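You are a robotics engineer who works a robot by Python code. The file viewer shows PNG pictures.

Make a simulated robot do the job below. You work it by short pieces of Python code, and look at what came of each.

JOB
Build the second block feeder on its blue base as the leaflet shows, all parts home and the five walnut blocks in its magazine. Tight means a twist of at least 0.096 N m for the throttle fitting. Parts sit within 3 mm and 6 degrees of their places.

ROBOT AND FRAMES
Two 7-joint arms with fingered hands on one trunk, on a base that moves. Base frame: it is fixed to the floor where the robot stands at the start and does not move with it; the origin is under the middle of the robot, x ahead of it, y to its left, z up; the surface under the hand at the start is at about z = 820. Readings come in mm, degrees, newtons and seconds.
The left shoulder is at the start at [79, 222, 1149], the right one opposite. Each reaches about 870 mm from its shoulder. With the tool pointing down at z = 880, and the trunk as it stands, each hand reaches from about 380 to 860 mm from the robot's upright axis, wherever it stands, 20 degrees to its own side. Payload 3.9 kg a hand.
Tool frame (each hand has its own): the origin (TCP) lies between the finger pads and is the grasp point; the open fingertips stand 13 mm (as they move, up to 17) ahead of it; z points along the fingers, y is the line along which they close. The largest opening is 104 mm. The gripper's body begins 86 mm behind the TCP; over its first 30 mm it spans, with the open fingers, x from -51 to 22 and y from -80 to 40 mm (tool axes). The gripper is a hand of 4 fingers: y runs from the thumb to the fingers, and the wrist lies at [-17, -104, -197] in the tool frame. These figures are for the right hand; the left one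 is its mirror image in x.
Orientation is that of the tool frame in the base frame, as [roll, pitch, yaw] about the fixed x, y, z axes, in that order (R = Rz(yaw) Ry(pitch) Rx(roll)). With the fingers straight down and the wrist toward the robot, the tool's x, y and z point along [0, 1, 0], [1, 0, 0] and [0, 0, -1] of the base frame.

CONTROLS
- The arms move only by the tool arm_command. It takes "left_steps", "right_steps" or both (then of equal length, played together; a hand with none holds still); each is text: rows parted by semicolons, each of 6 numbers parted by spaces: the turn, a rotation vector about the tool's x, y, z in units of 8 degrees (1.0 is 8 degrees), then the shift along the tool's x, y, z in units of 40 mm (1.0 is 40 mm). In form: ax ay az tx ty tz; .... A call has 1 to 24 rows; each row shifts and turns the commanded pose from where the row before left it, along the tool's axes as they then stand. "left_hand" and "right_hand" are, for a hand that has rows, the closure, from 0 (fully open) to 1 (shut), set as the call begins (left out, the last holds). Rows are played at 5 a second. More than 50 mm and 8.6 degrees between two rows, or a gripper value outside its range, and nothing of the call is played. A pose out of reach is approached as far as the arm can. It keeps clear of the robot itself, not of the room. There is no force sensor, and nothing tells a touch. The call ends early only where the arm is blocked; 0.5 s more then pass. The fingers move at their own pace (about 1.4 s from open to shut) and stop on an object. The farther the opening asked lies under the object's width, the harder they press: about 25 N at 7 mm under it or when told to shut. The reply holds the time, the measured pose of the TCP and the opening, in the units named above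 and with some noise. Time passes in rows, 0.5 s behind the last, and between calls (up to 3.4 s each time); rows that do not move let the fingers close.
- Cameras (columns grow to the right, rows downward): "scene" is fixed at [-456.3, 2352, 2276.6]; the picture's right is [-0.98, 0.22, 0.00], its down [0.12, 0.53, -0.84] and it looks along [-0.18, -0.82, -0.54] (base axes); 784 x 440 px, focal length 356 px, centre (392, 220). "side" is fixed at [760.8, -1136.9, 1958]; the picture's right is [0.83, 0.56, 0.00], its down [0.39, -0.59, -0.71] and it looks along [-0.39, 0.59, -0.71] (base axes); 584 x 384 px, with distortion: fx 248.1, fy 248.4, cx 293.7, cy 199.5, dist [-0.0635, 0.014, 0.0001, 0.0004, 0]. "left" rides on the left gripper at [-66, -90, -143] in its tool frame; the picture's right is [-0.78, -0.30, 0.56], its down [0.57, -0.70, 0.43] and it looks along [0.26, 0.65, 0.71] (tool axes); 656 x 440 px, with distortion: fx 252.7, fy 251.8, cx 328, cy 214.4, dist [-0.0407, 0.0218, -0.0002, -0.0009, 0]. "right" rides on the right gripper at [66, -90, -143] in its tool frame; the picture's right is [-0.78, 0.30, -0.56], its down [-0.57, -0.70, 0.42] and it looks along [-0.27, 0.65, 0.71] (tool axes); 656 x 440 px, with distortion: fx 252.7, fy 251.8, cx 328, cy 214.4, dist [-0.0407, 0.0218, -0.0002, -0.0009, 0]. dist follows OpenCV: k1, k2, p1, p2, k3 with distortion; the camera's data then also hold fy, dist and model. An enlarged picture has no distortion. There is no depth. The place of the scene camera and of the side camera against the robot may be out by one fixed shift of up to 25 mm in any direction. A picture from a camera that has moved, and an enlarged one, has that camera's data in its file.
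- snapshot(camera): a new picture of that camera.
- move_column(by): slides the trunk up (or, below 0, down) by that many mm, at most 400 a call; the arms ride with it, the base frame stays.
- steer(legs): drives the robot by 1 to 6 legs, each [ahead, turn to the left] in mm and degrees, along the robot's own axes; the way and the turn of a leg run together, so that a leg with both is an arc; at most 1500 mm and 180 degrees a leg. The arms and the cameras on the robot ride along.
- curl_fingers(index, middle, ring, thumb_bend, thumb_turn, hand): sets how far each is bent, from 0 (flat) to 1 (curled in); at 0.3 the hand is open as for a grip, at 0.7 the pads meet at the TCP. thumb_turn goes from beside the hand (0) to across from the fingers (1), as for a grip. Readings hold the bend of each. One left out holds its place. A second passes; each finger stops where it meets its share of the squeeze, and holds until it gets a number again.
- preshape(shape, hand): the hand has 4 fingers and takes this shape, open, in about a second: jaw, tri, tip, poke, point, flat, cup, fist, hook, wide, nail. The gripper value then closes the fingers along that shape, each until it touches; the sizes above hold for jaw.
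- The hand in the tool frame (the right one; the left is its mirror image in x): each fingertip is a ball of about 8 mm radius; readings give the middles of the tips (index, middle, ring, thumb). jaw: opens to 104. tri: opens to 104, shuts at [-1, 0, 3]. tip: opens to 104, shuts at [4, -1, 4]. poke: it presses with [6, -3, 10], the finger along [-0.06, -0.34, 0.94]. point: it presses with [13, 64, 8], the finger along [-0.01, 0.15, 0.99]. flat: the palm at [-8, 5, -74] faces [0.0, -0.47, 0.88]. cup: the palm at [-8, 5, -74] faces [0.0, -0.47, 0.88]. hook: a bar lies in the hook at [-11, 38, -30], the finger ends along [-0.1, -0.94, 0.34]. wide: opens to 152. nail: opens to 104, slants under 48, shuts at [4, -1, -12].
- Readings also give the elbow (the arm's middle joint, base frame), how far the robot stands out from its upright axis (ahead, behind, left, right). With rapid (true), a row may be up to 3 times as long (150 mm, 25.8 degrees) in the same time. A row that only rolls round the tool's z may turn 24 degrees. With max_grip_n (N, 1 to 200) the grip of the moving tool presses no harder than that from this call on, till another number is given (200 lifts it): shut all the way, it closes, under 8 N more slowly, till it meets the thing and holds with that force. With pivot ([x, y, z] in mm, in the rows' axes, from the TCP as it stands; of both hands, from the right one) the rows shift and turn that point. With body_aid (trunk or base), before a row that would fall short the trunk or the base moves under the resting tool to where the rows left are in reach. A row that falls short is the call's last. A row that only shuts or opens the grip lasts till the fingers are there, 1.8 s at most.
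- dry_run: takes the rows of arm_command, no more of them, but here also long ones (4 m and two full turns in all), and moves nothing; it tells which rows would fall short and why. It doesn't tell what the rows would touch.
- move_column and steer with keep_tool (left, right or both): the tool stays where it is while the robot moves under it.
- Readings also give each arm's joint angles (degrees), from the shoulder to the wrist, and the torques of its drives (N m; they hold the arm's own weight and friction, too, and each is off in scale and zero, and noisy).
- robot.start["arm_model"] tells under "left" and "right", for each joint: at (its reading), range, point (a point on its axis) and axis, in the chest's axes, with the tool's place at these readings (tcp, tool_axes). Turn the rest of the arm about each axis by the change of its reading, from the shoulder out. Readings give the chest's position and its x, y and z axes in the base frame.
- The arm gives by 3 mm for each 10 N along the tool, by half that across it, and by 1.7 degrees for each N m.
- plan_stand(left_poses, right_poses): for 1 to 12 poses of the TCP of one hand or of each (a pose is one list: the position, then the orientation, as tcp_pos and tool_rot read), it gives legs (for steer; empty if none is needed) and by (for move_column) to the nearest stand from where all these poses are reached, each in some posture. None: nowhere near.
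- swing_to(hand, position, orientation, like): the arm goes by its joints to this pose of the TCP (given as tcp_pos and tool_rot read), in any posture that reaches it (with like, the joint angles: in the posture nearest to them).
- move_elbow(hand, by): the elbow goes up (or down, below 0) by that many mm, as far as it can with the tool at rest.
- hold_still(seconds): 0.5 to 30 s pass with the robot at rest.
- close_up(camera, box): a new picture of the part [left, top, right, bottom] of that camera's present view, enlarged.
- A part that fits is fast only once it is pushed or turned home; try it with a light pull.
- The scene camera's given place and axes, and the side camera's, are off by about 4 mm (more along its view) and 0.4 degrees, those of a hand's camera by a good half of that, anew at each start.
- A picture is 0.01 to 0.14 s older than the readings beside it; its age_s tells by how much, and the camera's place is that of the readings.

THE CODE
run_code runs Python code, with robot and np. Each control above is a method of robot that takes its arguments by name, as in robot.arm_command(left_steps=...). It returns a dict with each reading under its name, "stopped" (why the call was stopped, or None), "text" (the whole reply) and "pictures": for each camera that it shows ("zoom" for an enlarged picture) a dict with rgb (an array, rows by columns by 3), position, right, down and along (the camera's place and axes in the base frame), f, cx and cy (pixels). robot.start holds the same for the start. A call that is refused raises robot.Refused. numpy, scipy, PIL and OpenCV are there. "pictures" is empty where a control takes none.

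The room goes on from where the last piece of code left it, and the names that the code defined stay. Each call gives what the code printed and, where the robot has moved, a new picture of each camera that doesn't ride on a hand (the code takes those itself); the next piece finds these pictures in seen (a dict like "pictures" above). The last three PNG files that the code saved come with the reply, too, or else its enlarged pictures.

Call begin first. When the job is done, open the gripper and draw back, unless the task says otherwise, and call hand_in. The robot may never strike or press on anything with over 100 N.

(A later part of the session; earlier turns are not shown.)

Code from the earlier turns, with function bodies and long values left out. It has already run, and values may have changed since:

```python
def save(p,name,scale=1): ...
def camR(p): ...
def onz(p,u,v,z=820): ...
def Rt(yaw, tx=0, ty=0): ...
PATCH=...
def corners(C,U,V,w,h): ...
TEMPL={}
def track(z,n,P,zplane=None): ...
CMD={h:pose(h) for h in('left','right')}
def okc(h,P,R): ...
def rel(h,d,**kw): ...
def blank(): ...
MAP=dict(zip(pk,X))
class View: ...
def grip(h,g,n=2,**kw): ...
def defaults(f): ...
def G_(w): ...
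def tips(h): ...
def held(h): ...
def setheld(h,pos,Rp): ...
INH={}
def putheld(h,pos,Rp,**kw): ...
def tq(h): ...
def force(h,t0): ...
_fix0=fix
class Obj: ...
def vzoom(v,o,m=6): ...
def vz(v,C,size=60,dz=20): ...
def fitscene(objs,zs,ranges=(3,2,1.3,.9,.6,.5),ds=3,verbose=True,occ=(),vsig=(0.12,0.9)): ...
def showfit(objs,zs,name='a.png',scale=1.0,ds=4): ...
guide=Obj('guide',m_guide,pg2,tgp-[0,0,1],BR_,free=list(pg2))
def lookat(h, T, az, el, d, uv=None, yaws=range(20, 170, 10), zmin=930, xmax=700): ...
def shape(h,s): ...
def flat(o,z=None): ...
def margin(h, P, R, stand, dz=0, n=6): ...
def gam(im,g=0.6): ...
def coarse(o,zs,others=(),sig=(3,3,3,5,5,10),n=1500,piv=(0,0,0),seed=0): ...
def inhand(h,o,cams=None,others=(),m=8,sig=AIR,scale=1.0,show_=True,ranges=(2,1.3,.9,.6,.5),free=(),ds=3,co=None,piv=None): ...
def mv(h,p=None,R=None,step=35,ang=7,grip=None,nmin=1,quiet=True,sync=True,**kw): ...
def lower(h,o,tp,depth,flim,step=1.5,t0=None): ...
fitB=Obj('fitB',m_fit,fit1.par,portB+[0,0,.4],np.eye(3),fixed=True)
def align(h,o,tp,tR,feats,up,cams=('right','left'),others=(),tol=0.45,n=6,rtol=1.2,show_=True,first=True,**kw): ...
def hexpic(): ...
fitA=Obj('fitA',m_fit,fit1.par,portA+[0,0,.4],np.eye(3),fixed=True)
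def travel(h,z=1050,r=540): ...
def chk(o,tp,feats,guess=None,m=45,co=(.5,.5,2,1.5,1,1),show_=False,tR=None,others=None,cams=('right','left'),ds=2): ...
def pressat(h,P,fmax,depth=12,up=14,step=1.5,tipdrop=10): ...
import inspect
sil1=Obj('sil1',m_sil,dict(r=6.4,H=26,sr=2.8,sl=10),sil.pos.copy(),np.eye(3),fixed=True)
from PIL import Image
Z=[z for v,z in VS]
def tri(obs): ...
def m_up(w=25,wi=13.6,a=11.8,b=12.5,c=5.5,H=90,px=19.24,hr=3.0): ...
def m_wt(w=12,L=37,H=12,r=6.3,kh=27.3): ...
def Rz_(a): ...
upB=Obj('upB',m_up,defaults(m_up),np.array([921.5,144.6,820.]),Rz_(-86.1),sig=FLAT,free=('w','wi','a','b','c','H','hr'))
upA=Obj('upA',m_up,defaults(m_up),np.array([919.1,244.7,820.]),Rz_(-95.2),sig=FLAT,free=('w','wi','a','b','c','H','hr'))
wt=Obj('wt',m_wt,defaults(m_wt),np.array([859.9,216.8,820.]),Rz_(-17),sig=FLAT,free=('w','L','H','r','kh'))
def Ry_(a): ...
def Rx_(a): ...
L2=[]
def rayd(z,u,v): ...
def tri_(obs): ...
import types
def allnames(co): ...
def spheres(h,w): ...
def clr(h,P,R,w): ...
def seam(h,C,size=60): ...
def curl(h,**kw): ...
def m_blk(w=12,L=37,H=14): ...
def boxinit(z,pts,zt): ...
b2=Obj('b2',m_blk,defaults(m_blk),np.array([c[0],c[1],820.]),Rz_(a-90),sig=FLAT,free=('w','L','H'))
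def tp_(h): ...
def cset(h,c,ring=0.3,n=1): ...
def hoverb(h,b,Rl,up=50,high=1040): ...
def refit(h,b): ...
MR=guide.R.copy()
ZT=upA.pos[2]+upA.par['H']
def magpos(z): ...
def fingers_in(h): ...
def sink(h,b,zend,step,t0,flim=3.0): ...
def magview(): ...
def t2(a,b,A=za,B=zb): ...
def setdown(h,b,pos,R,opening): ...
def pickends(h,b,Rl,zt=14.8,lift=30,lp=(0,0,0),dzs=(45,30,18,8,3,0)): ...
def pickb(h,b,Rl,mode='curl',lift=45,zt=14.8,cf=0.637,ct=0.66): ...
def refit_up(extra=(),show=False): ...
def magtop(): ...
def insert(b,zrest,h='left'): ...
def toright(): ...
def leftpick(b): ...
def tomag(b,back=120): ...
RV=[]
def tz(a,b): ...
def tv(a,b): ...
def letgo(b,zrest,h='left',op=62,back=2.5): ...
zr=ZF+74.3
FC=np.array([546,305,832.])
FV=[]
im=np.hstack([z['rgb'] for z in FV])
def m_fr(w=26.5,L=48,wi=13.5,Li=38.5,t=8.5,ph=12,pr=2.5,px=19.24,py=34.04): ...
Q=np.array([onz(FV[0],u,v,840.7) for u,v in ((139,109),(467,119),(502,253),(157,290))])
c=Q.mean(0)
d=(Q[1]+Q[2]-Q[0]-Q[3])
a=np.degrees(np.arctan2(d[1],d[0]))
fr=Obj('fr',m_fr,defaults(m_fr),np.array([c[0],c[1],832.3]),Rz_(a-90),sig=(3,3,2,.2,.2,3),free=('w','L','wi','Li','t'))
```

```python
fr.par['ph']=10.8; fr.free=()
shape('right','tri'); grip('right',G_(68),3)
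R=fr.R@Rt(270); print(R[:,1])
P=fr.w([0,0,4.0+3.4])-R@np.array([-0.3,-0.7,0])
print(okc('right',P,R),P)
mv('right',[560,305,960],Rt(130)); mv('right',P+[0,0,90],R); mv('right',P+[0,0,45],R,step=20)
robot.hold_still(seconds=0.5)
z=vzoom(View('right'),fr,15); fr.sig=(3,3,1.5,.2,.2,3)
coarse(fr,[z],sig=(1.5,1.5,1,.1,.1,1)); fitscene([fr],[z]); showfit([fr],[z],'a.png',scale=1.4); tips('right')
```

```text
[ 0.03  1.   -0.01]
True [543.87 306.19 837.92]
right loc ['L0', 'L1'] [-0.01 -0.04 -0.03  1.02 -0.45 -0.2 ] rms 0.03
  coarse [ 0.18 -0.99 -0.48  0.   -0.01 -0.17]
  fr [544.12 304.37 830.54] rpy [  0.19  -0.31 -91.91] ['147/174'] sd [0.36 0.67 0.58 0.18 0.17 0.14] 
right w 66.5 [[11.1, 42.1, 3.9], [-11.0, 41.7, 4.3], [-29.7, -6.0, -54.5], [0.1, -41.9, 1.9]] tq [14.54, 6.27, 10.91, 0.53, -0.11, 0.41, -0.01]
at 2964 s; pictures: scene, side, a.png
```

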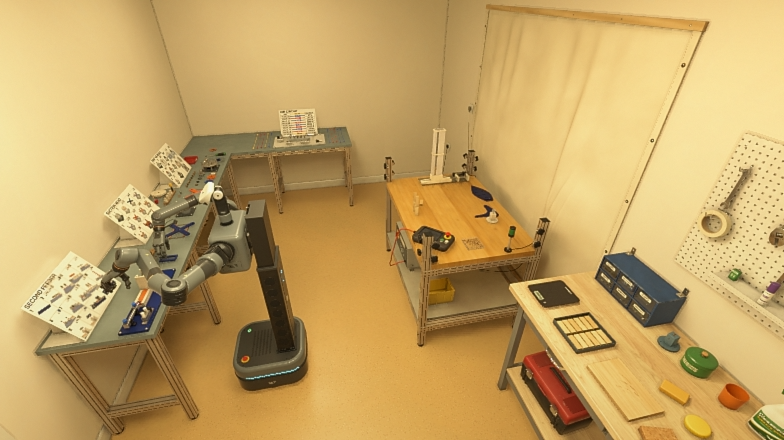

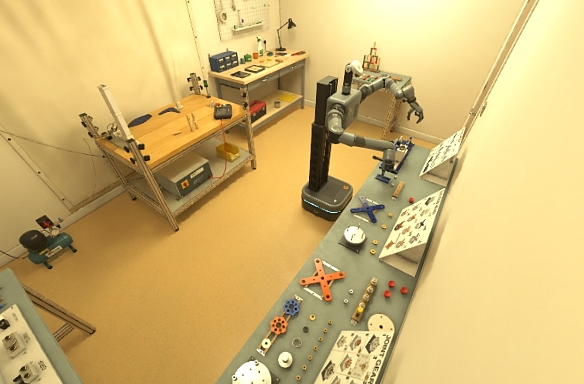

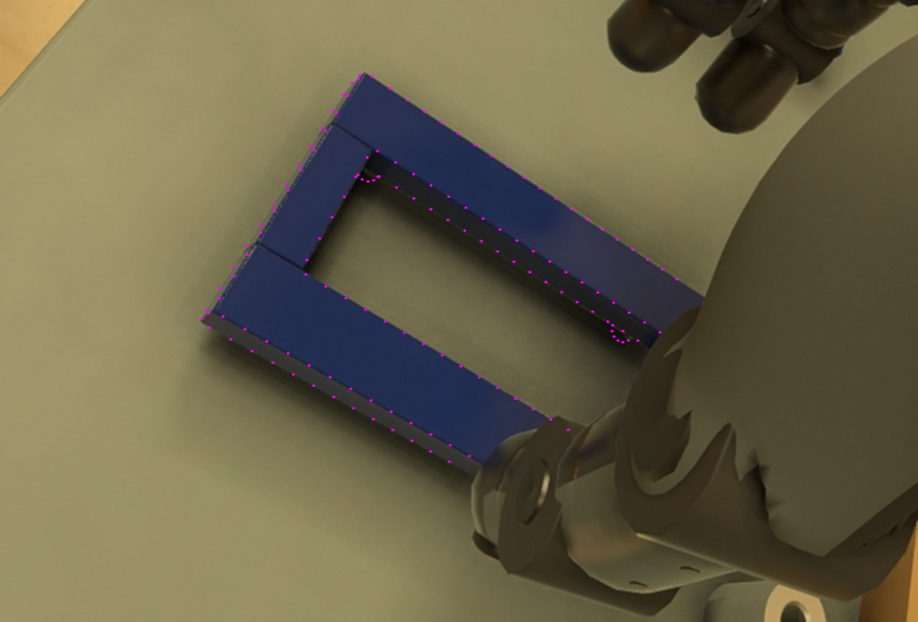

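```python
flat(fr,830.8)
R=fr.R@Rt(270); P=fr.w([0,0,4.4+3.4])-R@np.array([-0.3,-0.7,0])
for i,dz in enumerate((25,12,5,0)):
    t0=tq('right'); mv('right',P+[0,0,dz],R,step=8); F=force('right',t0); assert i==0 or F[2]>-4,F
grip('right',G_(58),2); grip('right',G_(45),4); tips('right')
setheld('right',fr.pos,fr.R)
rel('right',[0,0,10],step=5); rel('right',[0,0,25],step=12); tips('right')
fr.pos,fr.R=held('right')
inhand('right',fr,cams=('right',),m=20,co=(1,1,1.5,1.5,1.5,1)); print(INH['right'][0])
```

```text
right w 48.2 [[10.3, 32.2, 3.6], [-11.5, 32.9, 3.6], [-29.5, -6.3, -62.6], [-0.4, -33.5, 2.7]] tq [15.06, 5.9, 9.83, 0.48, -0.15, 0.23, 0.02]
right w 48.0 [[10.3, 32.2, 3.6], [-11.2, 31.8, 4.9], [-30.5, -3.8, -63.9], [0.3, -33.2, 2.6]] tq [15.92, 5.81, 10.57, -0.15, -0.05, 0.29, 0.02]
  coarse [ 0.19 -0.25 -0.78 -0.44 -0.48 -0.05]
  fr [544.   303.87 865.16] rpy [  0.31  -0.73 -91.84] ['131/137'] sd [0.36 0.77 0.8  0.39 0.32 0.18] 
[-0.37 -1.07  8.39]
at 2971 s; pictures: scene, side, a.png
```

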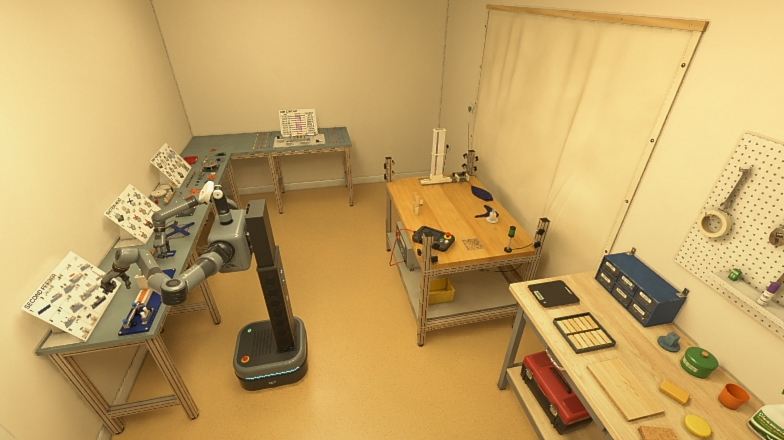

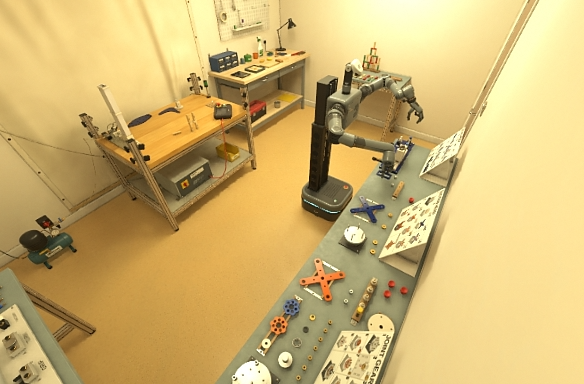

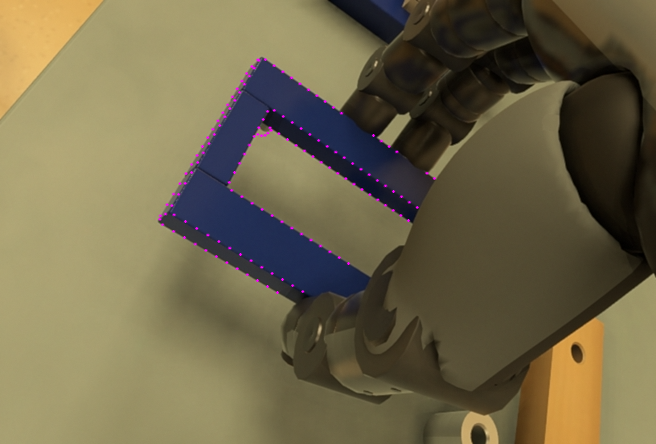

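```python
tRF=MR@Rz_(180)
rel('right',[0,0,160],step=25)
putheld('right',np.array([560,400,1020.]),tRF,step=25)
T=magpos(ZT+5)
Rtool=tRF@INH['right'][1].T; Ptool=magpos(ZT)-Rtool@INH['right'][0]
print(okc('right',Ptool,Rtool),margin('right',Ptool,Rtool,(12,598,0)))
SR=spheres('right',54); WR=Ptool+[0,0,15]+SR[:,:3]@Rtool.T
cands=[]
for az,el,d in ((90,20,260),(110,20,260),(130,20,260),(110,15,300),(130,12,280),(150,15,280),(100,25,240)):
    r=lookat('left',T,az,el,d,zmin=935,yaws=range(-20,130,10),xmax=700)
    if r is None: print(az,el,d,None); continue
    SL=spheres('left',52); WL=r[0]+SL[:,:3]@r[1].T
    D=np.linalg.norm(WL[:,None]-WR[None],axis=2)-SL[:,3][:,None]-SR[:,3][None]
    print(az,el,d,r[0].round(0),r[1][:,2].round(2),'hands',int(D.min()),clr('left',r[0],r[1],52),'low',int((WL[:,2]-SL[:,3]).min())); cands.append(r)
blank()
```

```text
True (22, [85, 56, -84, 122, 51, -76, 93])
90 20 260 [691. 723. 947.] [ 0.16 -0.34 -0.93] hands 104 {'wall': (217, 13), 'S': (598, 5), 'L': (85, 1), 'bench': (103, 2)} low 923
110 20 260 [619. 744. 936.] [ 0.16 -0.34 -0.93] hands 113 {'wall': (286, 13), 'S': (635, 5), 'L': (136, 1), 'bench': (93, 2)} low 913
130 20 260 [563. 738. 947.] [ 0.32 -0.34 -0.88] hands 105 {'wall': (349, 8), 'S': (651, 0), 'L': (189, 1), 'bench': (101, 2)} low 921
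110 15 300 [620. 787. 950.] [ 0.32 -0.34 -0.88] hands 153 {'wall': (297, 13), 'S': (679, 0), 'L': (145, 1), 'bench': (102, 2)} low 922
130 12 280 None
150 15 280 None
100 25 240 [660. 711. 955.] [ 0.16 -0.34 -0.93] hands 85 {'wall': (245, 13), 'S': (593, 5), 'L': (112, 1), 'bench': (111, 2)} low 931
at 2976 s; pictures: scene, side, x.png
```

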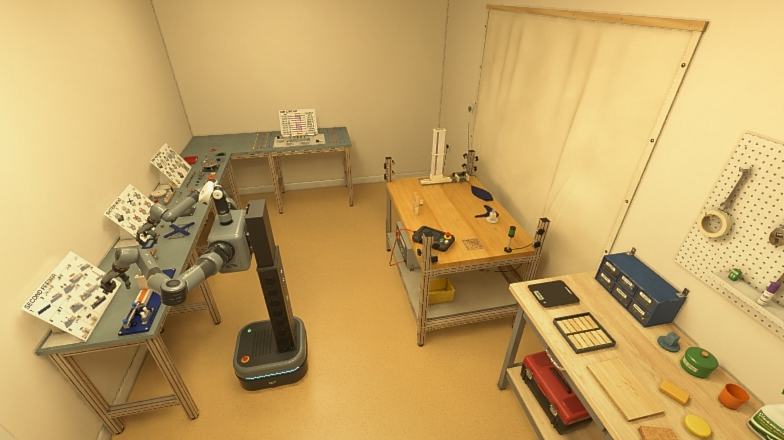

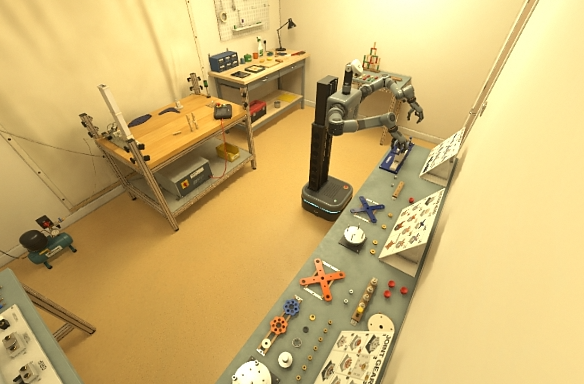

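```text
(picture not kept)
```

```python
def ztop(o):
    return max((o.pos[2]+(p[6] if p[0]=='b' else p[5] if p[0]=='c' else -1e9)) for p in o.mf(**o.par))
print(ztop(fitA),ztop(fitB),ztop(sil1),fitA.pos,fitB.pos)
PL,RLk=cands[2]; PL=PL+[0,0,max(0,max(ztop(fitA),ztop(fitB))+20-921)]
mv('left',PL+[0,0,90],RLk); mv('left',PL,RLk,step=20)
putheld('right',magpos(ZT+70),tRF,step=25)
putheld('right',magpos(ZT+26),tRF,step=20)
CR=('right','left')
inhand('right',fr,cams=CR,others=[upA,upB,wt],m=22,co=(1.5,1.5,1.5,1.5,1.5,1.5),ds=2,free=('w','L','wi','Li','t','ph'))
print(fr.pos-magpos(ZT))
```

```text
896.4 896.4 894.0585667728108 [572.13 873.66 874.6 ] [571.11 757.66 874.6 ]
Traceback (most recent call last):
  File "code28", line 9, in __init__
    s.h=h;s.p0=snapc(h);s.d=np.zeros(6);s.p=s.p0;s.obs=[]
               ~~~~~^^^
  File "code21", line 9, in snapc
    def snapc(h): return fix(robot.snapshot(camera=h)['pictures'][h],h)
                         ~~~^^^^^^^^^^^^^^^^^^^^^^^^^^^^^^^^^^^^^^^^^^^
  File "code45", line 4, in fix
    q=_fix0(p,h);q['cx']-=0.5;q['cy']-=0.5;return q
  File "code25", line 40, in fix
    q['h']=h;q['st']=dict(ST);q['tool']=(pose(h)[0]+dp,Rc@CR[h].T)
                                                          ~~^^^
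TypeError: tuple indices must be integers or slices, not str
at 2982 s; pictures: scene, side
```

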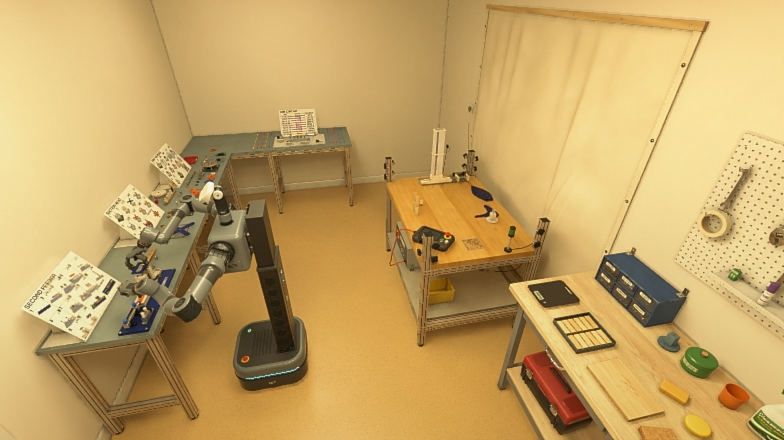

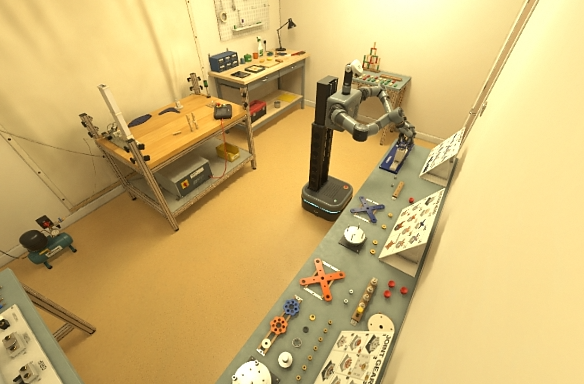

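```python
import dis,io
f=_fix0
out=[]
for ins in dis.get_instructions(f):
    if ins.opname.startswith(('LOAD','STORE','BINARY','CALL','BUILD')): out.append((ins.argrepr or ins.opname).replace(' + NULL|self','').replace(' + NULL',''))
print(' '.join(out))
users=[n for n,g in list(globals().items()) if isinstance(g,types.FunctionType) and 'CR' in allnames(g.__code__)]
print(users)
print(FV[0].keys())
```

```text
dict p CALL q camR p CALL Rc CAL h BINARY_SUBSCR cc Rc Rot from_rotvec np radians cc None 3 BINARY_SLICE CALL CALL as_matrix CALL @ R CMD h BINARY_SUBSCR 0 BINARY_SUBSCR pose h CALL 0 BINARY_SUBSCR - dp np linalg norm dp CALL 3.5 0.55 dp * 0 dp * dp np array p 'position' BINARY_SUBSCR CALL Rc, cc 3 6 BINARY_SLICE @ + dp + q 'position' STORE_SUBSCR R T q 'right' STORE_SUBSCR q 'down' STORE_SUBSCR q 'along' STORE_SUBSCR ('position', 'right', 'down', 'along') k BUILD_MAP k, k p, k BINARY_SUBSCR k q 'raw' STORE_SUBSCR h, q 'h' STORE_SUBSCR dict ST CALL q 'st' STORE_SUBSCR pose h CALL 0 BINARY_SUBSCR dp + Rc CR h BINARY_SUBSCR T @ BUILD_TUPLE q 'tool' STORE_SUBSCR q k
['viewpose', 'atcmd', 'campose', 'f', '_fix0', 'lookat', 'truetool']
dict_keys(['position', 'right', 'down', 'along', 'f', 'cx', 'cy', 'age_s', 'rgb', 'raw', 'h', 'st', 'tool', 'view'])
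at 2982 s; pictures: none, as the robot has not moved
```

```python
def rec(z):
    raw=z['raw']; Rc=camR(raw); return z['tool'][1].T@Rc
CR={'right':rec(RV[0]),'left':rec(L2[0])}
print(np.abs(rec(RV[1])-CR['right']).max(),np.abs(rec(L2[1])-CR['left']).max())
print(CR['right'].T.round(3),CR['left'].T.round(3))
del f
inhand('right',fr,cams=('right','left'),others=[upA,upB,wt],m=22,co=(1.5,1.5,1.5,1.5,1.5,1.5),ds=2,free=('w','L','wi','Li','t','ph'))
print(fr.pos-magpos(ZT))
```

```text
Traceback (most recent call last):
  File "code237", line 3, in <module>
    CR={'right':rec(RV[0]),'left':rec(L2[0])}
                ~~~^^^^^^^
  File "code237", line 2, in rec
    raw=z['raw']; Rc=camR(raw); return z['tool'][1].T@Rc
        ~^^^^^^^
KeyError: 'raw'
at 2982 s; pictures: none, as the robot has not moved
```

```python
CR={'right':rec(FV[0]['view'].p0),'left':rec(Z[0]['view'].p0)}
print(np.abs(rec(FV[1]['view'].p0)-CR['right']).max(),np.abs(rec(Z[1]['view'].p0)-CR['left']).max())
print(CR['right'].T.round(3),CR['left'].T.round(3))
inhand('right',fr,cams=('right','left'),others=[upA,upB,wt],m=22,co=(1.5,1.5,1.5,1.5,1.5,1.5),ds=2,free=('w','L','wi','Li','t','ph'))
print(fr.pos-magpos(ZT))
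```

```text
0.00022136694235996845 0.00015170178851175997
[[-0.78  0.3  -0.56]
 [-0.57 -0.7   0.42]
 [-0.27  0.65  0.71]] [[-0.78 -0.3   0.56]
 [ 0.57 -0.7   0.42]
 [ 0.27  0.65  0.71]]
Traceback (most recent call last):
  File "code238", line 4, in <module>
    inhand('right',fr,cams=('right','left'),others=[upA,upB,wt],m=22,co=(1.5,1.5,1.5,1.5,1.5,1.5),ds=2,free=('w','L','wi','Li','t','ph'))
    ~~~~~~^^^^^^^^^^^^^^^^^^^^^^^^^^^^^^^^^^^^^^^^^^^^^^^^^^^^^^^^^^^^^^^^^^^^^^^^^^^^^^^^^^^^^^^^^^^^^^^^^^^^^^^^^^^^^^^^^^^^^^^^^^^^^^^
  File "code65", line 29, in inhand
    zs=[vzoom(View(c,verbose=False),o,m) for c in (cams or (h,))]
              ~~~~^^^^^^^^^^^^^^^^^
  File "code28", line 10, in __init__
    if loc: s.localize(pins,verbose)
            ~~~~~~~~~~^^^^^^^^^^^^^^
  File "code28", line 19, in localize
    c=corners(*PL)
TypeError: corners() missing 2 required positional arguments: 'w' and 'h'
at 2982 s; pictures: none, as the robot has not moved
```

```python
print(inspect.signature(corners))
def gl(co):
    s={i.argval for i in dis.get_instructions(co) if i.opname=='LOAD_GLOBAL'}
    for c_ in co.co_consts:
        if isinstance(c_,types.CodeType): s|=gl(c_)
    return s
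use={}
for n_,g_ in list(globals().items()):
    fs=[g_] if isinstance(g_,types.FunctionType) else [x for x in vars(g_).values() if isinstance(x,types.FunctionType)] if isinstance(g_,type) and n_ in ('View','Obj') else []
    for q_ in fs:
        if not q_.__code__.co_filename.startswith('code'): continue
        for k_ in gl(q_.__code__):
            if k_ in globals() and not callable(globals()[k_]) and not isinstance(globals()[k_],types.ModuleType): use.setdefault(k_,[]).append(n_)
for k_,u_ in use.items(): print(k_,type(globals()[k_]).__name__,u_[:5],repr(globals()[k_])[:50].replace('\n',''))
def ops(f_):
    return ' '.join((i.argrepr or i.opname).replace(' + NULL|self','').replace(' + NULL','') for i in dis.get_instructions(f_) if i.opname.startswith(('LOAD','STORE','BINARY','CALL','BUILD')))
print(ops(corners)); print(ops(View.localize)[:900])
```

```text
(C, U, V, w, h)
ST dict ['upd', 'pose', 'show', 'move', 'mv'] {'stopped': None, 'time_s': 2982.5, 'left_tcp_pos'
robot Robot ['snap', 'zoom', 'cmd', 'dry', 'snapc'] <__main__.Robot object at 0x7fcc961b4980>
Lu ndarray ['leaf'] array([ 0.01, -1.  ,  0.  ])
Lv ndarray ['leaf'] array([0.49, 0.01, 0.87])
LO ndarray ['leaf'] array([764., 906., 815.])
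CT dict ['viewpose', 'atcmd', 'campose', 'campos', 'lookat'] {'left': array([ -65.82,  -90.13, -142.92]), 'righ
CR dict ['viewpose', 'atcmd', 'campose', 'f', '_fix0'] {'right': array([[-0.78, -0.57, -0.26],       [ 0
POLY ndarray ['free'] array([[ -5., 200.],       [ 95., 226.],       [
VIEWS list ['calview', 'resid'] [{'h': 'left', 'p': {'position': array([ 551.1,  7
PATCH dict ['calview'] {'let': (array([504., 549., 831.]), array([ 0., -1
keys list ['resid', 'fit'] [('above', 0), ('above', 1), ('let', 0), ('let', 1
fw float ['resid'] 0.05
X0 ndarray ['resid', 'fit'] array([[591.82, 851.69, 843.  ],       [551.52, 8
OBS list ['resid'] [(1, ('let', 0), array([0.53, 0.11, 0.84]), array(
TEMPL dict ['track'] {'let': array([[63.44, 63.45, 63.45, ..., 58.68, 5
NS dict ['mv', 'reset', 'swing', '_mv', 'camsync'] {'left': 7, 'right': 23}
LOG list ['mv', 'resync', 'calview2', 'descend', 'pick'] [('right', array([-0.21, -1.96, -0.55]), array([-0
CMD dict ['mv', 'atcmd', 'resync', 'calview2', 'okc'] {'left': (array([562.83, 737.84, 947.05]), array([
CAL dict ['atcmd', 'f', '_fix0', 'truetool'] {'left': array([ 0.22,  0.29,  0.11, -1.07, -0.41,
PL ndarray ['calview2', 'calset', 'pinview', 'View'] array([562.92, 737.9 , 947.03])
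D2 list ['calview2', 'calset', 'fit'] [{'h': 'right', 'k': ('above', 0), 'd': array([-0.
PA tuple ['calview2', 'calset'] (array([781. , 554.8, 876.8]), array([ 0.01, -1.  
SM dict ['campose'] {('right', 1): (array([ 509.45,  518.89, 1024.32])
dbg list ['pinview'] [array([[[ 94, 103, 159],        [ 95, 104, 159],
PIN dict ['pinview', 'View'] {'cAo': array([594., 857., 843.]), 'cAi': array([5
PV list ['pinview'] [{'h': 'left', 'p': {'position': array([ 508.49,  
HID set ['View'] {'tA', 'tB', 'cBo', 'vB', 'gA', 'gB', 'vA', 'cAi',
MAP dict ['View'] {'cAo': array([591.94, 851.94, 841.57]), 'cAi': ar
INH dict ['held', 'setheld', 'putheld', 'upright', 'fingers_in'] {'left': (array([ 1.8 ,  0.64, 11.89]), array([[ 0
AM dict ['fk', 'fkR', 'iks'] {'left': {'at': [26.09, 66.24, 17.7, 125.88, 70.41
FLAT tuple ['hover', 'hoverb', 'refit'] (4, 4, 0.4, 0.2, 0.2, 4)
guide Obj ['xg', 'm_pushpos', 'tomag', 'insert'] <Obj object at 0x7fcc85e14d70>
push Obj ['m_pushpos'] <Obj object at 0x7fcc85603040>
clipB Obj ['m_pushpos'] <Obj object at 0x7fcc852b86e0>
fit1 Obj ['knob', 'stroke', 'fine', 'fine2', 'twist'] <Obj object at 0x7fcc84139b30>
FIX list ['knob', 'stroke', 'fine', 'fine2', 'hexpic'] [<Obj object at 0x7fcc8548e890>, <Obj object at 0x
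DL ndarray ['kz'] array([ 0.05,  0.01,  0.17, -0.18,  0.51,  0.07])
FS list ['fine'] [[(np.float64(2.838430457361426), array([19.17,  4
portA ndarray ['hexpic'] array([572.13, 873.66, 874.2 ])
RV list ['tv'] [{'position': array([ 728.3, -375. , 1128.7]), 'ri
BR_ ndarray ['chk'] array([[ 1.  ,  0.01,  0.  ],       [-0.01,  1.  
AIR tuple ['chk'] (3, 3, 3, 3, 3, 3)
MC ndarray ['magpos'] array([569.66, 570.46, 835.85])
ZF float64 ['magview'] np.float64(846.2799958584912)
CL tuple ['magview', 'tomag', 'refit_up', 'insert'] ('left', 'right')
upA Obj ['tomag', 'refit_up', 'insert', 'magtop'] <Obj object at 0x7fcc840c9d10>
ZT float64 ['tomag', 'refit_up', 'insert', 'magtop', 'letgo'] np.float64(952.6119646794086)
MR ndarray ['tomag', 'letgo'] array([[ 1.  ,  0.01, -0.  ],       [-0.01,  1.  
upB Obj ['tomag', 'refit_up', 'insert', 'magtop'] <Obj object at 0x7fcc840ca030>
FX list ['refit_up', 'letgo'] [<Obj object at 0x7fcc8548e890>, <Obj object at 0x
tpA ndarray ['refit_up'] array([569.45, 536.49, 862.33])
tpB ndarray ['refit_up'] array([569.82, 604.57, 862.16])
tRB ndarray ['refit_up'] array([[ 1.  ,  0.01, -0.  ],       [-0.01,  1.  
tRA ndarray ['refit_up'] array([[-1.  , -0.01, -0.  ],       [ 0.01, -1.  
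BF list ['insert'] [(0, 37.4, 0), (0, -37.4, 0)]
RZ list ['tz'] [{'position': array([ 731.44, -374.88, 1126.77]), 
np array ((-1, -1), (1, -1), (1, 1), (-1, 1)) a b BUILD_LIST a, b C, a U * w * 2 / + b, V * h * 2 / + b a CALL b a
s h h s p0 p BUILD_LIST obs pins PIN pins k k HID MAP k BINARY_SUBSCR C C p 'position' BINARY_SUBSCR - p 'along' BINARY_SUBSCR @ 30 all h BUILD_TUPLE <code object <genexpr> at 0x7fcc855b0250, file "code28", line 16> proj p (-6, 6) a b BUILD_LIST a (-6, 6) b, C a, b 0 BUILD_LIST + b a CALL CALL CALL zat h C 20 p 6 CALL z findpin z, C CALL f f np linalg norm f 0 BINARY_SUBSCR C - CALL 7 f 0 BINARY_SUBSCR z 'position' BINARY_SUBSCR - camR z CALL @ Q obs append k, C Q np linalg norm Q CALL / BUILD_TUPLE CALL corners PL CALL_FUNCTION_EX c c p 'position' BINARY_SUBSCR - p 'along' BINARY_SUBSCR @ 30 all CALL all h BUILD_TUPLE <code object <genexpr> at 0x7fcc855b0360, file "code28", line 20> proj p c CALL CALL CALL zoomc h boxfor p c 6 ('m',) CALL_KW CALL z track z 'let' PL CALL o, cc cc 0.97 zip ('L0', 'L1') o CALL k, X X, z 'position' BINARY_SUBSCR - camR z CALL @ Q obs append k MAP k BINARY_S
at 2982 s; pictures: none, as the robot has not moved
```

```python
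PLK=PL.copy()
print(PATCH['let'],MAP['L0'],MAP['L1'],TEMPL['let'].shape)
print(ops(track)[:1200])
C_,U_,V_,w_,h_=PATCH['let']
PL=((MAP['L0']+MAP['L1'])/2,U_,V_,w_,h_)
for h in ('right','left'): View(h)
```

```text
(array([504., 549., 831.]), array([ 0., -1.,  0.]), array([-1.,  0.,  0.]), 112, 30) [501.34 581.21 836.51] [501.09 511.22 836.53] (110, 520)
P C, U V, w h 5 ppm 14 m TEMPL n BINARY_SUBSCR T, T shape 0 BINARY_SUBSCR ppm / T shape 1 BINARY_SUBSCR ppm / w2, h2 gray prect z, C U, V w2, h2 BUILD_TUPLE ppm, m CALL CALL I cv2 matchTemplate I, T cv2 TM_CCOEFF_NORMED CALL res cv2 minMaxLoc res CALL _ mx _ loc np array 1 0 loc 0 BINARY_SUBSCR BUILD_LIST 0 1 loc 1 BINARY_SUBSCR BUILD_LIST BUILD_LIST np float32 CALL W cv2 findTransformECC T, I W cv2 MOTION_AFFINE (3, 200, 1e-06) None 1 CALL cc W BUILD_LIST o (-35, 35) a_ W np array w2 2 / a_ + ppm * h2 2 / ppm * 1 BUILD_LIST CALL @ ppm / q o append C, U q 0 BINARY_SUBSCR w2 2 / - m - * + V q 1 BINARY_SUBSCR h2 2 / - m - * + CALL np array o CALL cc BUILD_TUPLE
right loc ['L0', 'L1'] [-0.04  0.02 -0.02 -0.24 -0.31  0.24] rms 0.01
left no landmarks
at 2982 s; pictures: 5200_zoom.png
```

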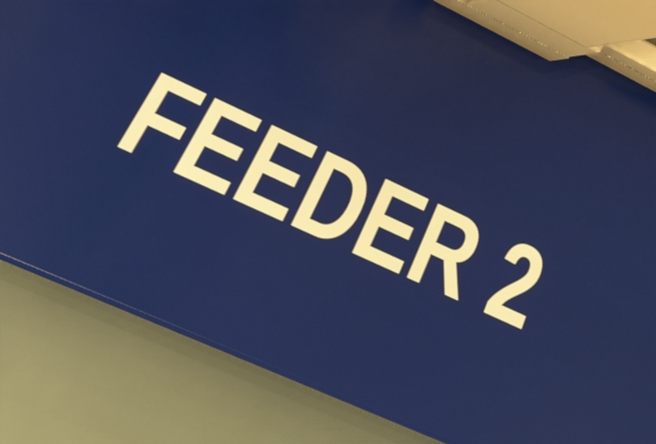

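```python
CAMS=('right','left')
inhand('right',fr,cams=CAMS,others=[upA,upB,wt],m=22,co=(1.5,1.5,1.5,1.5,1.5,1.5),ds=2,free=('w','L','wi','Li','t','ph'))
print(fr.pos-magpos(ZT))
```

```text
coarse [ 0.54  1.75  0.23  0.47 -0.68  0.22]
  fr [570.77 571.86 978.33] rpy [ -0.4    0.85 179.84] ['184/215', '264/295'] sd [0.13 0.19 0.1  0.1  0.15 0.11] {'w': 27.0, 'L': 48.0, 'wi': 13.9, 'Li': 38.7, 't': 8.7, 'ph': 8.3}
  upA (fixed) ['52/122', '108/181']
  upB (fixed) ['169/236', '69/100']
  wt (fixed) ['26/32', '76/90']
[ 1.11  1.4  25.72]
at 2982 s; pictures: a.png
```

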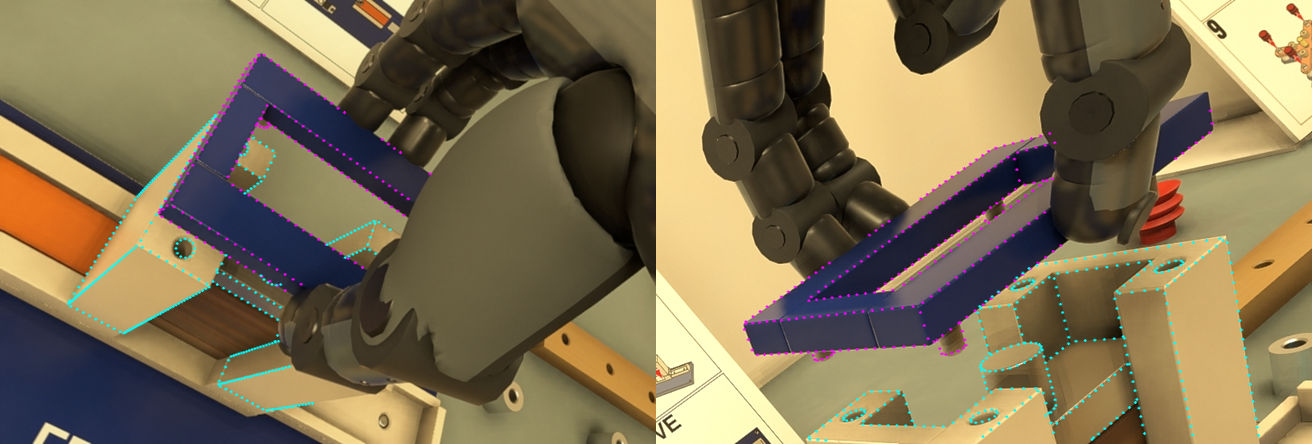

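```python
fr.free=(); fr.par['ph']=9.3
zs=[vz(View(h,verbose=False),magpos(ZT-5),115) for h in CAMS]
for o in (upA,upB): o.fixed=False; o.sig=(.4,.4,.4,.3,.3,.4)
fr.sig=(1,1,1,1,1,1)
fitscene([upA,upB,fr,guide,wt,b2],zs,verbose=False)
for o in (upA,upB): o.fixed=True
HL=np.array([o.w([sx*19.24,0,o.par['H']]) for o in (upA,upB) for sx in (1,-1)])
print((HL-magpos(ZT))@MR)
cF=HL.mean(0); dF=HL[2:].mean(0)-HL[:2].mean(0); tpF=cF.copy(); tRF=Rz_(np.degrees(np.arctan2(dF[1],dF[0]))-90+180)
FF=[(sx*19.24,sy*34.04,-9.3) for sx in (1,-1) for sy in (1,-1)]
KF=dict(m=22,ds=2)
align('right',fr,tpF,tRF,FF,12.5,cams=CAMS,others=[upA,upB,wt],tol=0.4,rtol=0.7,**KF)
t0=lower('right',fr,tpF,17,6,step=1.2)
zs=[vz(View(h,verbose=False),magpos(ZT+3),105) for h in CAMS]
Image.fromarray(np.hstack([z['rgb'] for z in zs])).resize((1968,666)).save('b.png')
```

```text
[[-19.8  -33.08  -0.45]
 [ 18.68 -33.64  -0.47]
 [ 18.93  34.37  -0.67]
 [-19.55  34.33  -0.72]]
 align 0 [[-0.03, -0.95, 13.04], [0.21, -0.95, 13.14], [-0.03, -1.08, 12.89], [0.2, -1.09, 12.98]] rot [ 0.08  0.23 -0.2 ] ['183/214', '242/296']
 align 1 [[0.15, -0.25, 12.31], [0.33, -0.25, 12.42], [0.15, -0.35, 12.09], [0.33, -0.35, 12.2]] rot [ 0.1   0.33 -0.15] ['182/211', '244/290']
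 align 2 [[-0.11, 0.41, 12.14], [0.07, 0.41, 12.28], [-0.12, 0.31, 11.96], [0.07, 0.3, 12.09]] rot [ 0.11  0.27 -0.16] ['181/210', '239/292']
 align 3 [[-0.3, 0.41, 11.7], [-0.07, 0.4, 11.67], [-0.3, 0.28, 11.51], [-0.07, 0.28, 11.48]] rot [-0.02  0.29 -0.19] ['177/210', '255/294']
 align 4 [[-0.4, -0.08, 12.4], [-0.2, -0.09, 12.35], [-0.4, -0.2, 12.18], [-0.2, -0.2, 12.13]] rot [-0.04  0.33 -0.16] ['179/211', '248/292']
 align 5 [[-0.58, -0.37, 12.62], [-0.46, -0.38, 12.75], [-0.58, -0.44, 12.38], [-0.46, -0.44, 12.52]] rot [ 0.12  0.34 -0.1 ] ['181/211', '244/298']
height,lag,Fz: [(11.4, 0.7, 0.0), (10.2, 1.9, 0.5), (9.0, 0.0, 0.3), (7.8, -0.1, 0.1), (6.6, 1.1, -0.9), (5.4, 0.4, 1.7), (4.2, 1.3, -0.1), (3.0, 0.1, 1.5), (1.8, 0.4, 0.4), (0.6, 0.6, -0.5), (-0.6, 1.7, -1.5), (-1.8, 3.1, -4.8), (-3.0, 4.2, -6.4)] Fxy [-0.8 -1.1]
at 2994 s; pictures: scene, side, a.png, b.png
```

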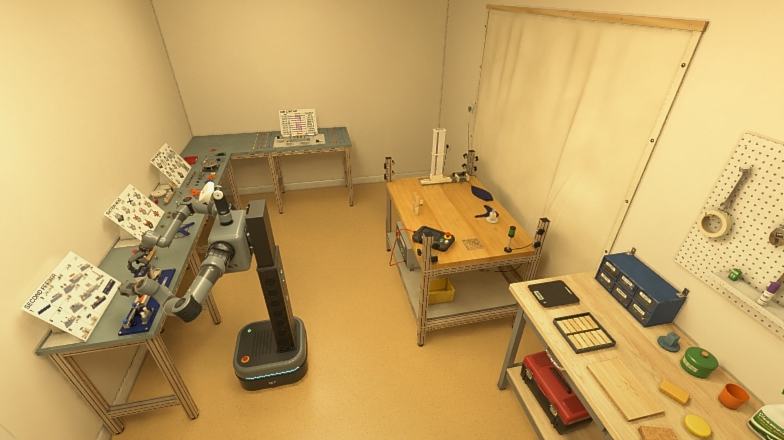

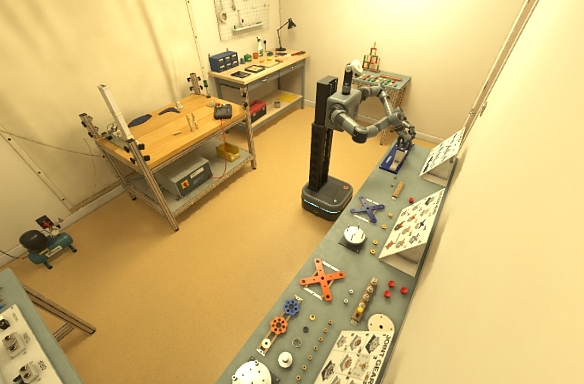

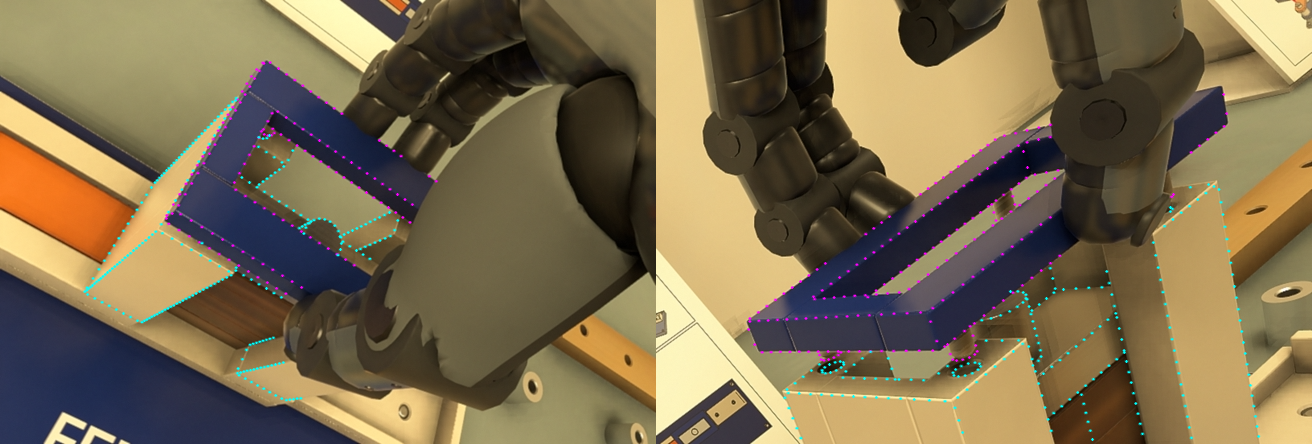

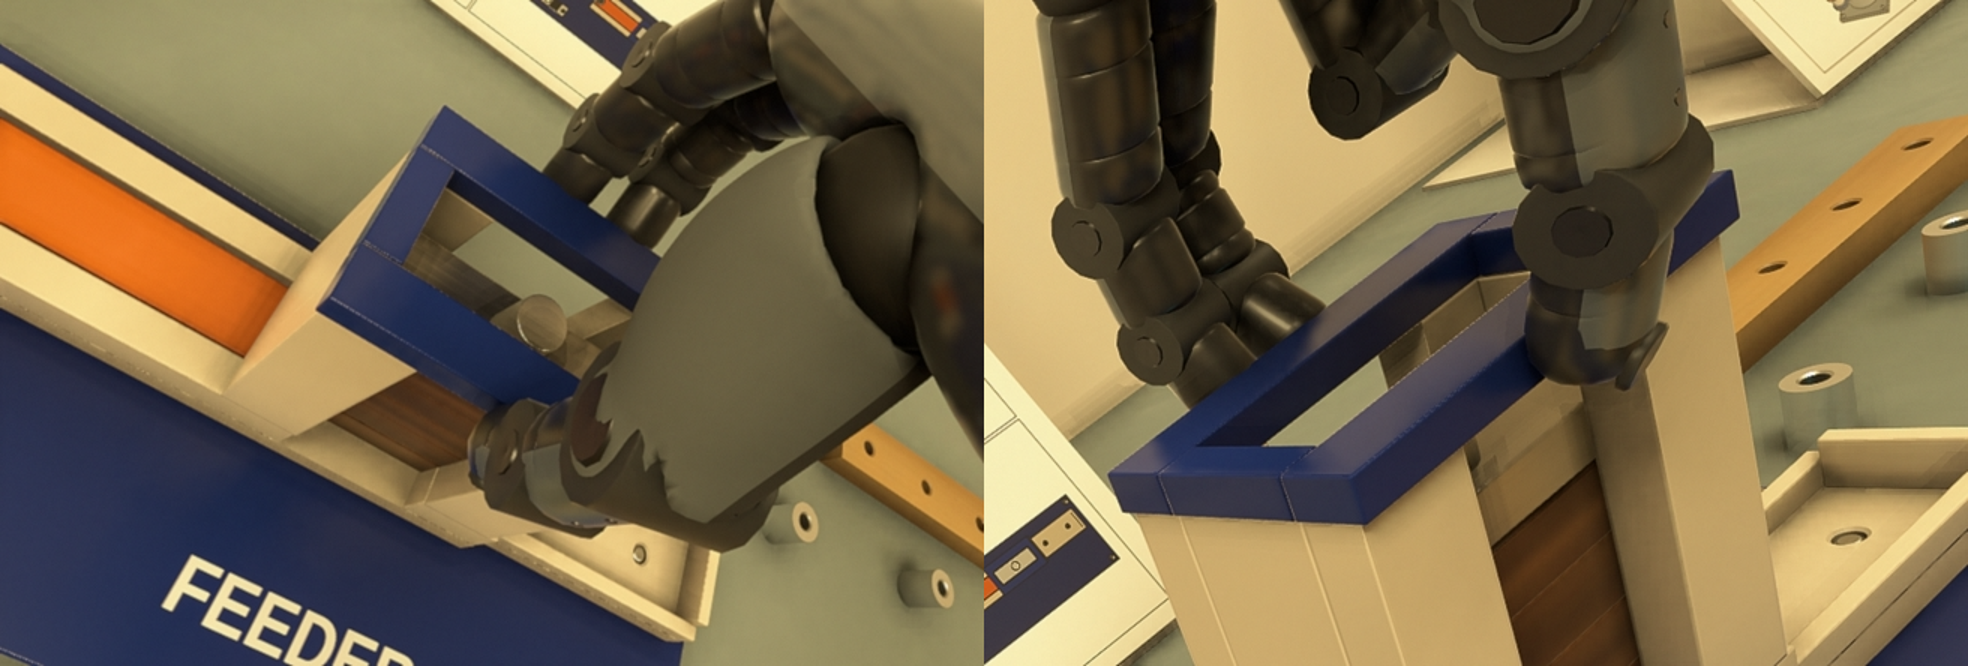

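```python
FF0=[(sx*19.24,sy*34.04,0) for sx in (1,-1) for sy in (1,-1)]
OT=[upA,upB,wt,guide]
fr.pos=tpF.copy(); fr.R=tRF.copy()
chk(fr,tpF,FF0,m=25,co=(.3,.3,.7,.5,.5,.3),show_=False,tR=tRF,others=OT,ds=2,cams=CAMS)
rel('right',[0,0,2.5],sync=False)
GPF=(CMD['right'][0].copy(),CMD['right'][1].copy())
grip('right',G_(70),5); tips('right')
rel('right',[0,0,50],step=15)
shape('right','poke')
for sx,sy in ((1,1),(-1,-1),(1,-1),(-1,1)):
    pressat('right',tpF+tRF@np.array([sx*20.3,sy*34,8.7]),20,depth=12)
rel('right',[0,0,15])
fr.pos=tpF.copy(); fr.R=tRF.copy()
chk(fr,tpF,FF0,m=25,co=(.3,.3,.7,.5,.5,.3),show_=True,tR=tRF,others=OT,ds=2,cams=CAMS)
```

```text
errs [[0.26, -0.63, 0.02], [0.18, -0.63, -0.14], [0.26, -0.59, -0.04], [0.18, -0.59, -0.2]] rpy [  0.13  -0.09 179.54]
right w 70.4 [[11.8, 42.9, 4.3], [-10.7, 41.7, 3.5], [-30.0, -7.2, -53.6], [-1.6, -44.2, 2.5]] tq [16.49, 3.0, 9.98, 0.35, -1.58, 0.15, 0.0]
press [(4.0, 0.8, 0.0), (2.5, 2.5, -0.1), (1.0, -0.4, -1.3), (-0.5, 1.1, -0.8), (-2.0, -0.7, -0.4), (-3.5, 0.2, -2.8), (-5.0, 3.0, -6.6), (-6.5, 4.8, -10.8), (-8.0, 0.6, -0.3), (-9.5, -1.3, -2.0), (-11.0, 0.3, -2.2)] tip [7.2, -0.1, 3.3]
press [(4.0, 0.4, 0.0), (2.5, -1.1, -0.8), (1.0, -0.8, -0.8), (-0.5, -0.6, -1.4), (-2.0, 1.0, -4.8), (-3.5, 2.0, -5.2), (-5.0, 3.9, -8.6), (-6.5, 5.6, -10.7), (-8.0, 7.0, -13.1), (-9.5, 8.2, -16.0), (-11.0, 9.9, -18.1)] tip [6.9, -0.5, 3.2]
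press [(4.0, -0.9, 0.0), (2.5, -2.4, -0.9), (1.0, -2.0, -0.5), (-0.5, -0.5, -3.1), (-2.0, 1.2, -5.8), (-3.5, 2.0, -7.5), (-5.0, 2.9, -10.0), (-6.5, 4.4, -14.1), (-8.0, 6.4, -15.3), (-9.5, 7.9, -19.2), (-11.0, 8.6, -18.8)] tip [6.2, -5.2, -0.4]
press [(4.0, -1.4, 0.0), (2.5, -2.6, -0.3), (1.0, -1.6, -0.3), (-0.5, -0.3, -3.6), (-2.0, 0.4, -5.9), (-3.5, 1.5, -6.8), (-5.0, 3.2, -10.5), (-6.5, 5.6, -12.2), (-8.0, 6.7, -15.0), (-9.5, 7.3, -18.5), (-11.0, 9.0, -19.2)] tip [6.8, -1.2, 1.6]
errs [[0.26, 0.02, 1.24], [0.18, 0.02, 0.98], [0.26, 0.07, 1.08], [0.18, 0.07, 0.82]] rpy [  0.22  -0.24 179.54]
at 3055 s; pictures: scene, side, a.png
```

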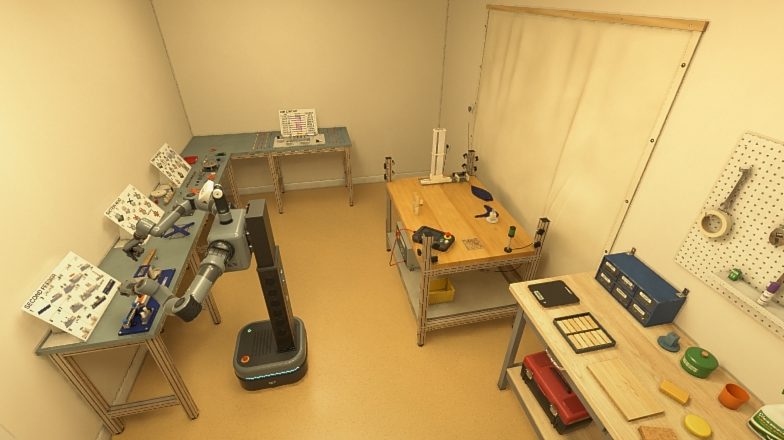

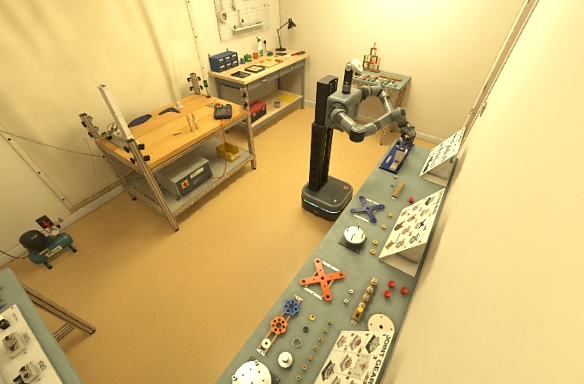

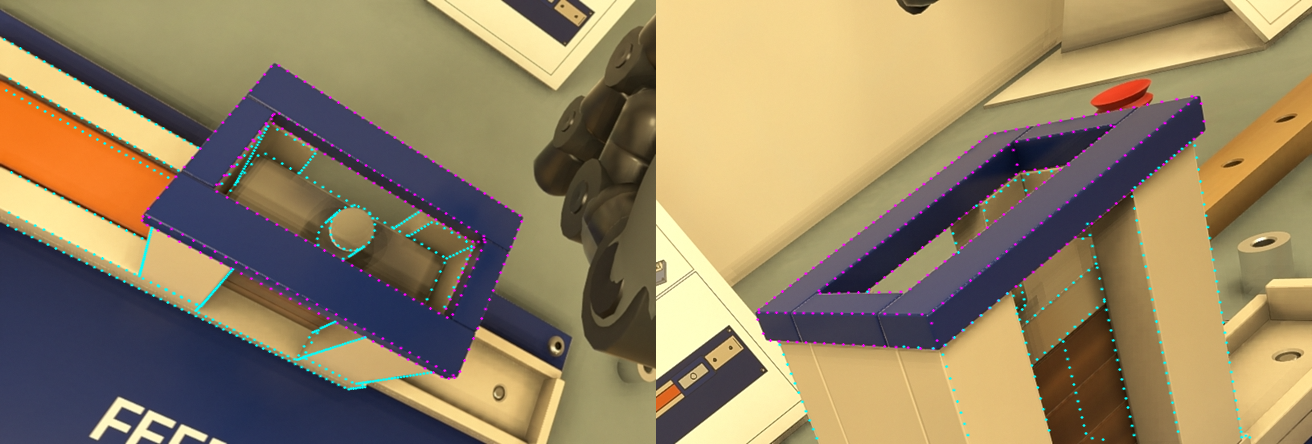

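```python
pressat('right',tpF+tRF@np.array([15.0,41,8.7]),20,depth=12)
rel('right',[0,0,40]); shape('right','tri'); grip('right',G_(70),1)
mv('right',[560,380,1060],Rt(90)); travel('right',z=1060)
fr.pos=tpF.copy(); fr.R=tRF.copy()
SV=[]
v=View('left'); SV.append(vz(v,magpos(ZT),70,dz=8))
rel('left',[0,0,60])
for az,el,d,zc in ((150,12,260,ZT-30),(170,15,230,ZT-40),(180,20,200,ZT-50),(160,20,220,ZT-50)):
    r=lookat('left',magpos(zc),az,el,d,zmin=890,yaws=range(-20,150,10),xmax=700)
    print(az,el,d,None if r is None else (r[0].round(0),r[1][:,2].round(2)))
    r=lookat('right',magpos(zc),360-az,el,d,zmin=890,yaws=range(30,200,10),xmax=700)
    print('  R',None if r is None else (r[0].round(0),r[1][:,2].round(2)))
save(SV[0],'a.png',1.5)
```

```text
press [(4.0, -1.0, 0.0), (2.5, -1.9, -0.0), (1.0, -1.2, -2.0), (-0.5, 0.3, -4.0), (-2.0, 0.7, -6.7), (-3.5, 2.2, -9.1), (-5.0, 3.4, -10.6), (-6.5, 3.6, -13.2), (-8.0, 4.9, -14.4), (-9.5, 6.0, -15.8), (-11.0, 7.4, -17.7)] tip [5.3, -7.9, -1.4]
left no landmarks
150 12 260 None
  R None
170 15 230 None
  R None
180 20 200 (array([491., 695., 897.]), array([ 0.32,  0.34, -0.88]))
  R (array([492., 446., 897.]), array([ 0.32, -0.34, -0.88]))
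160 20 220 None
  R None
at 3074 s; pictures: scene, side, a.png
```

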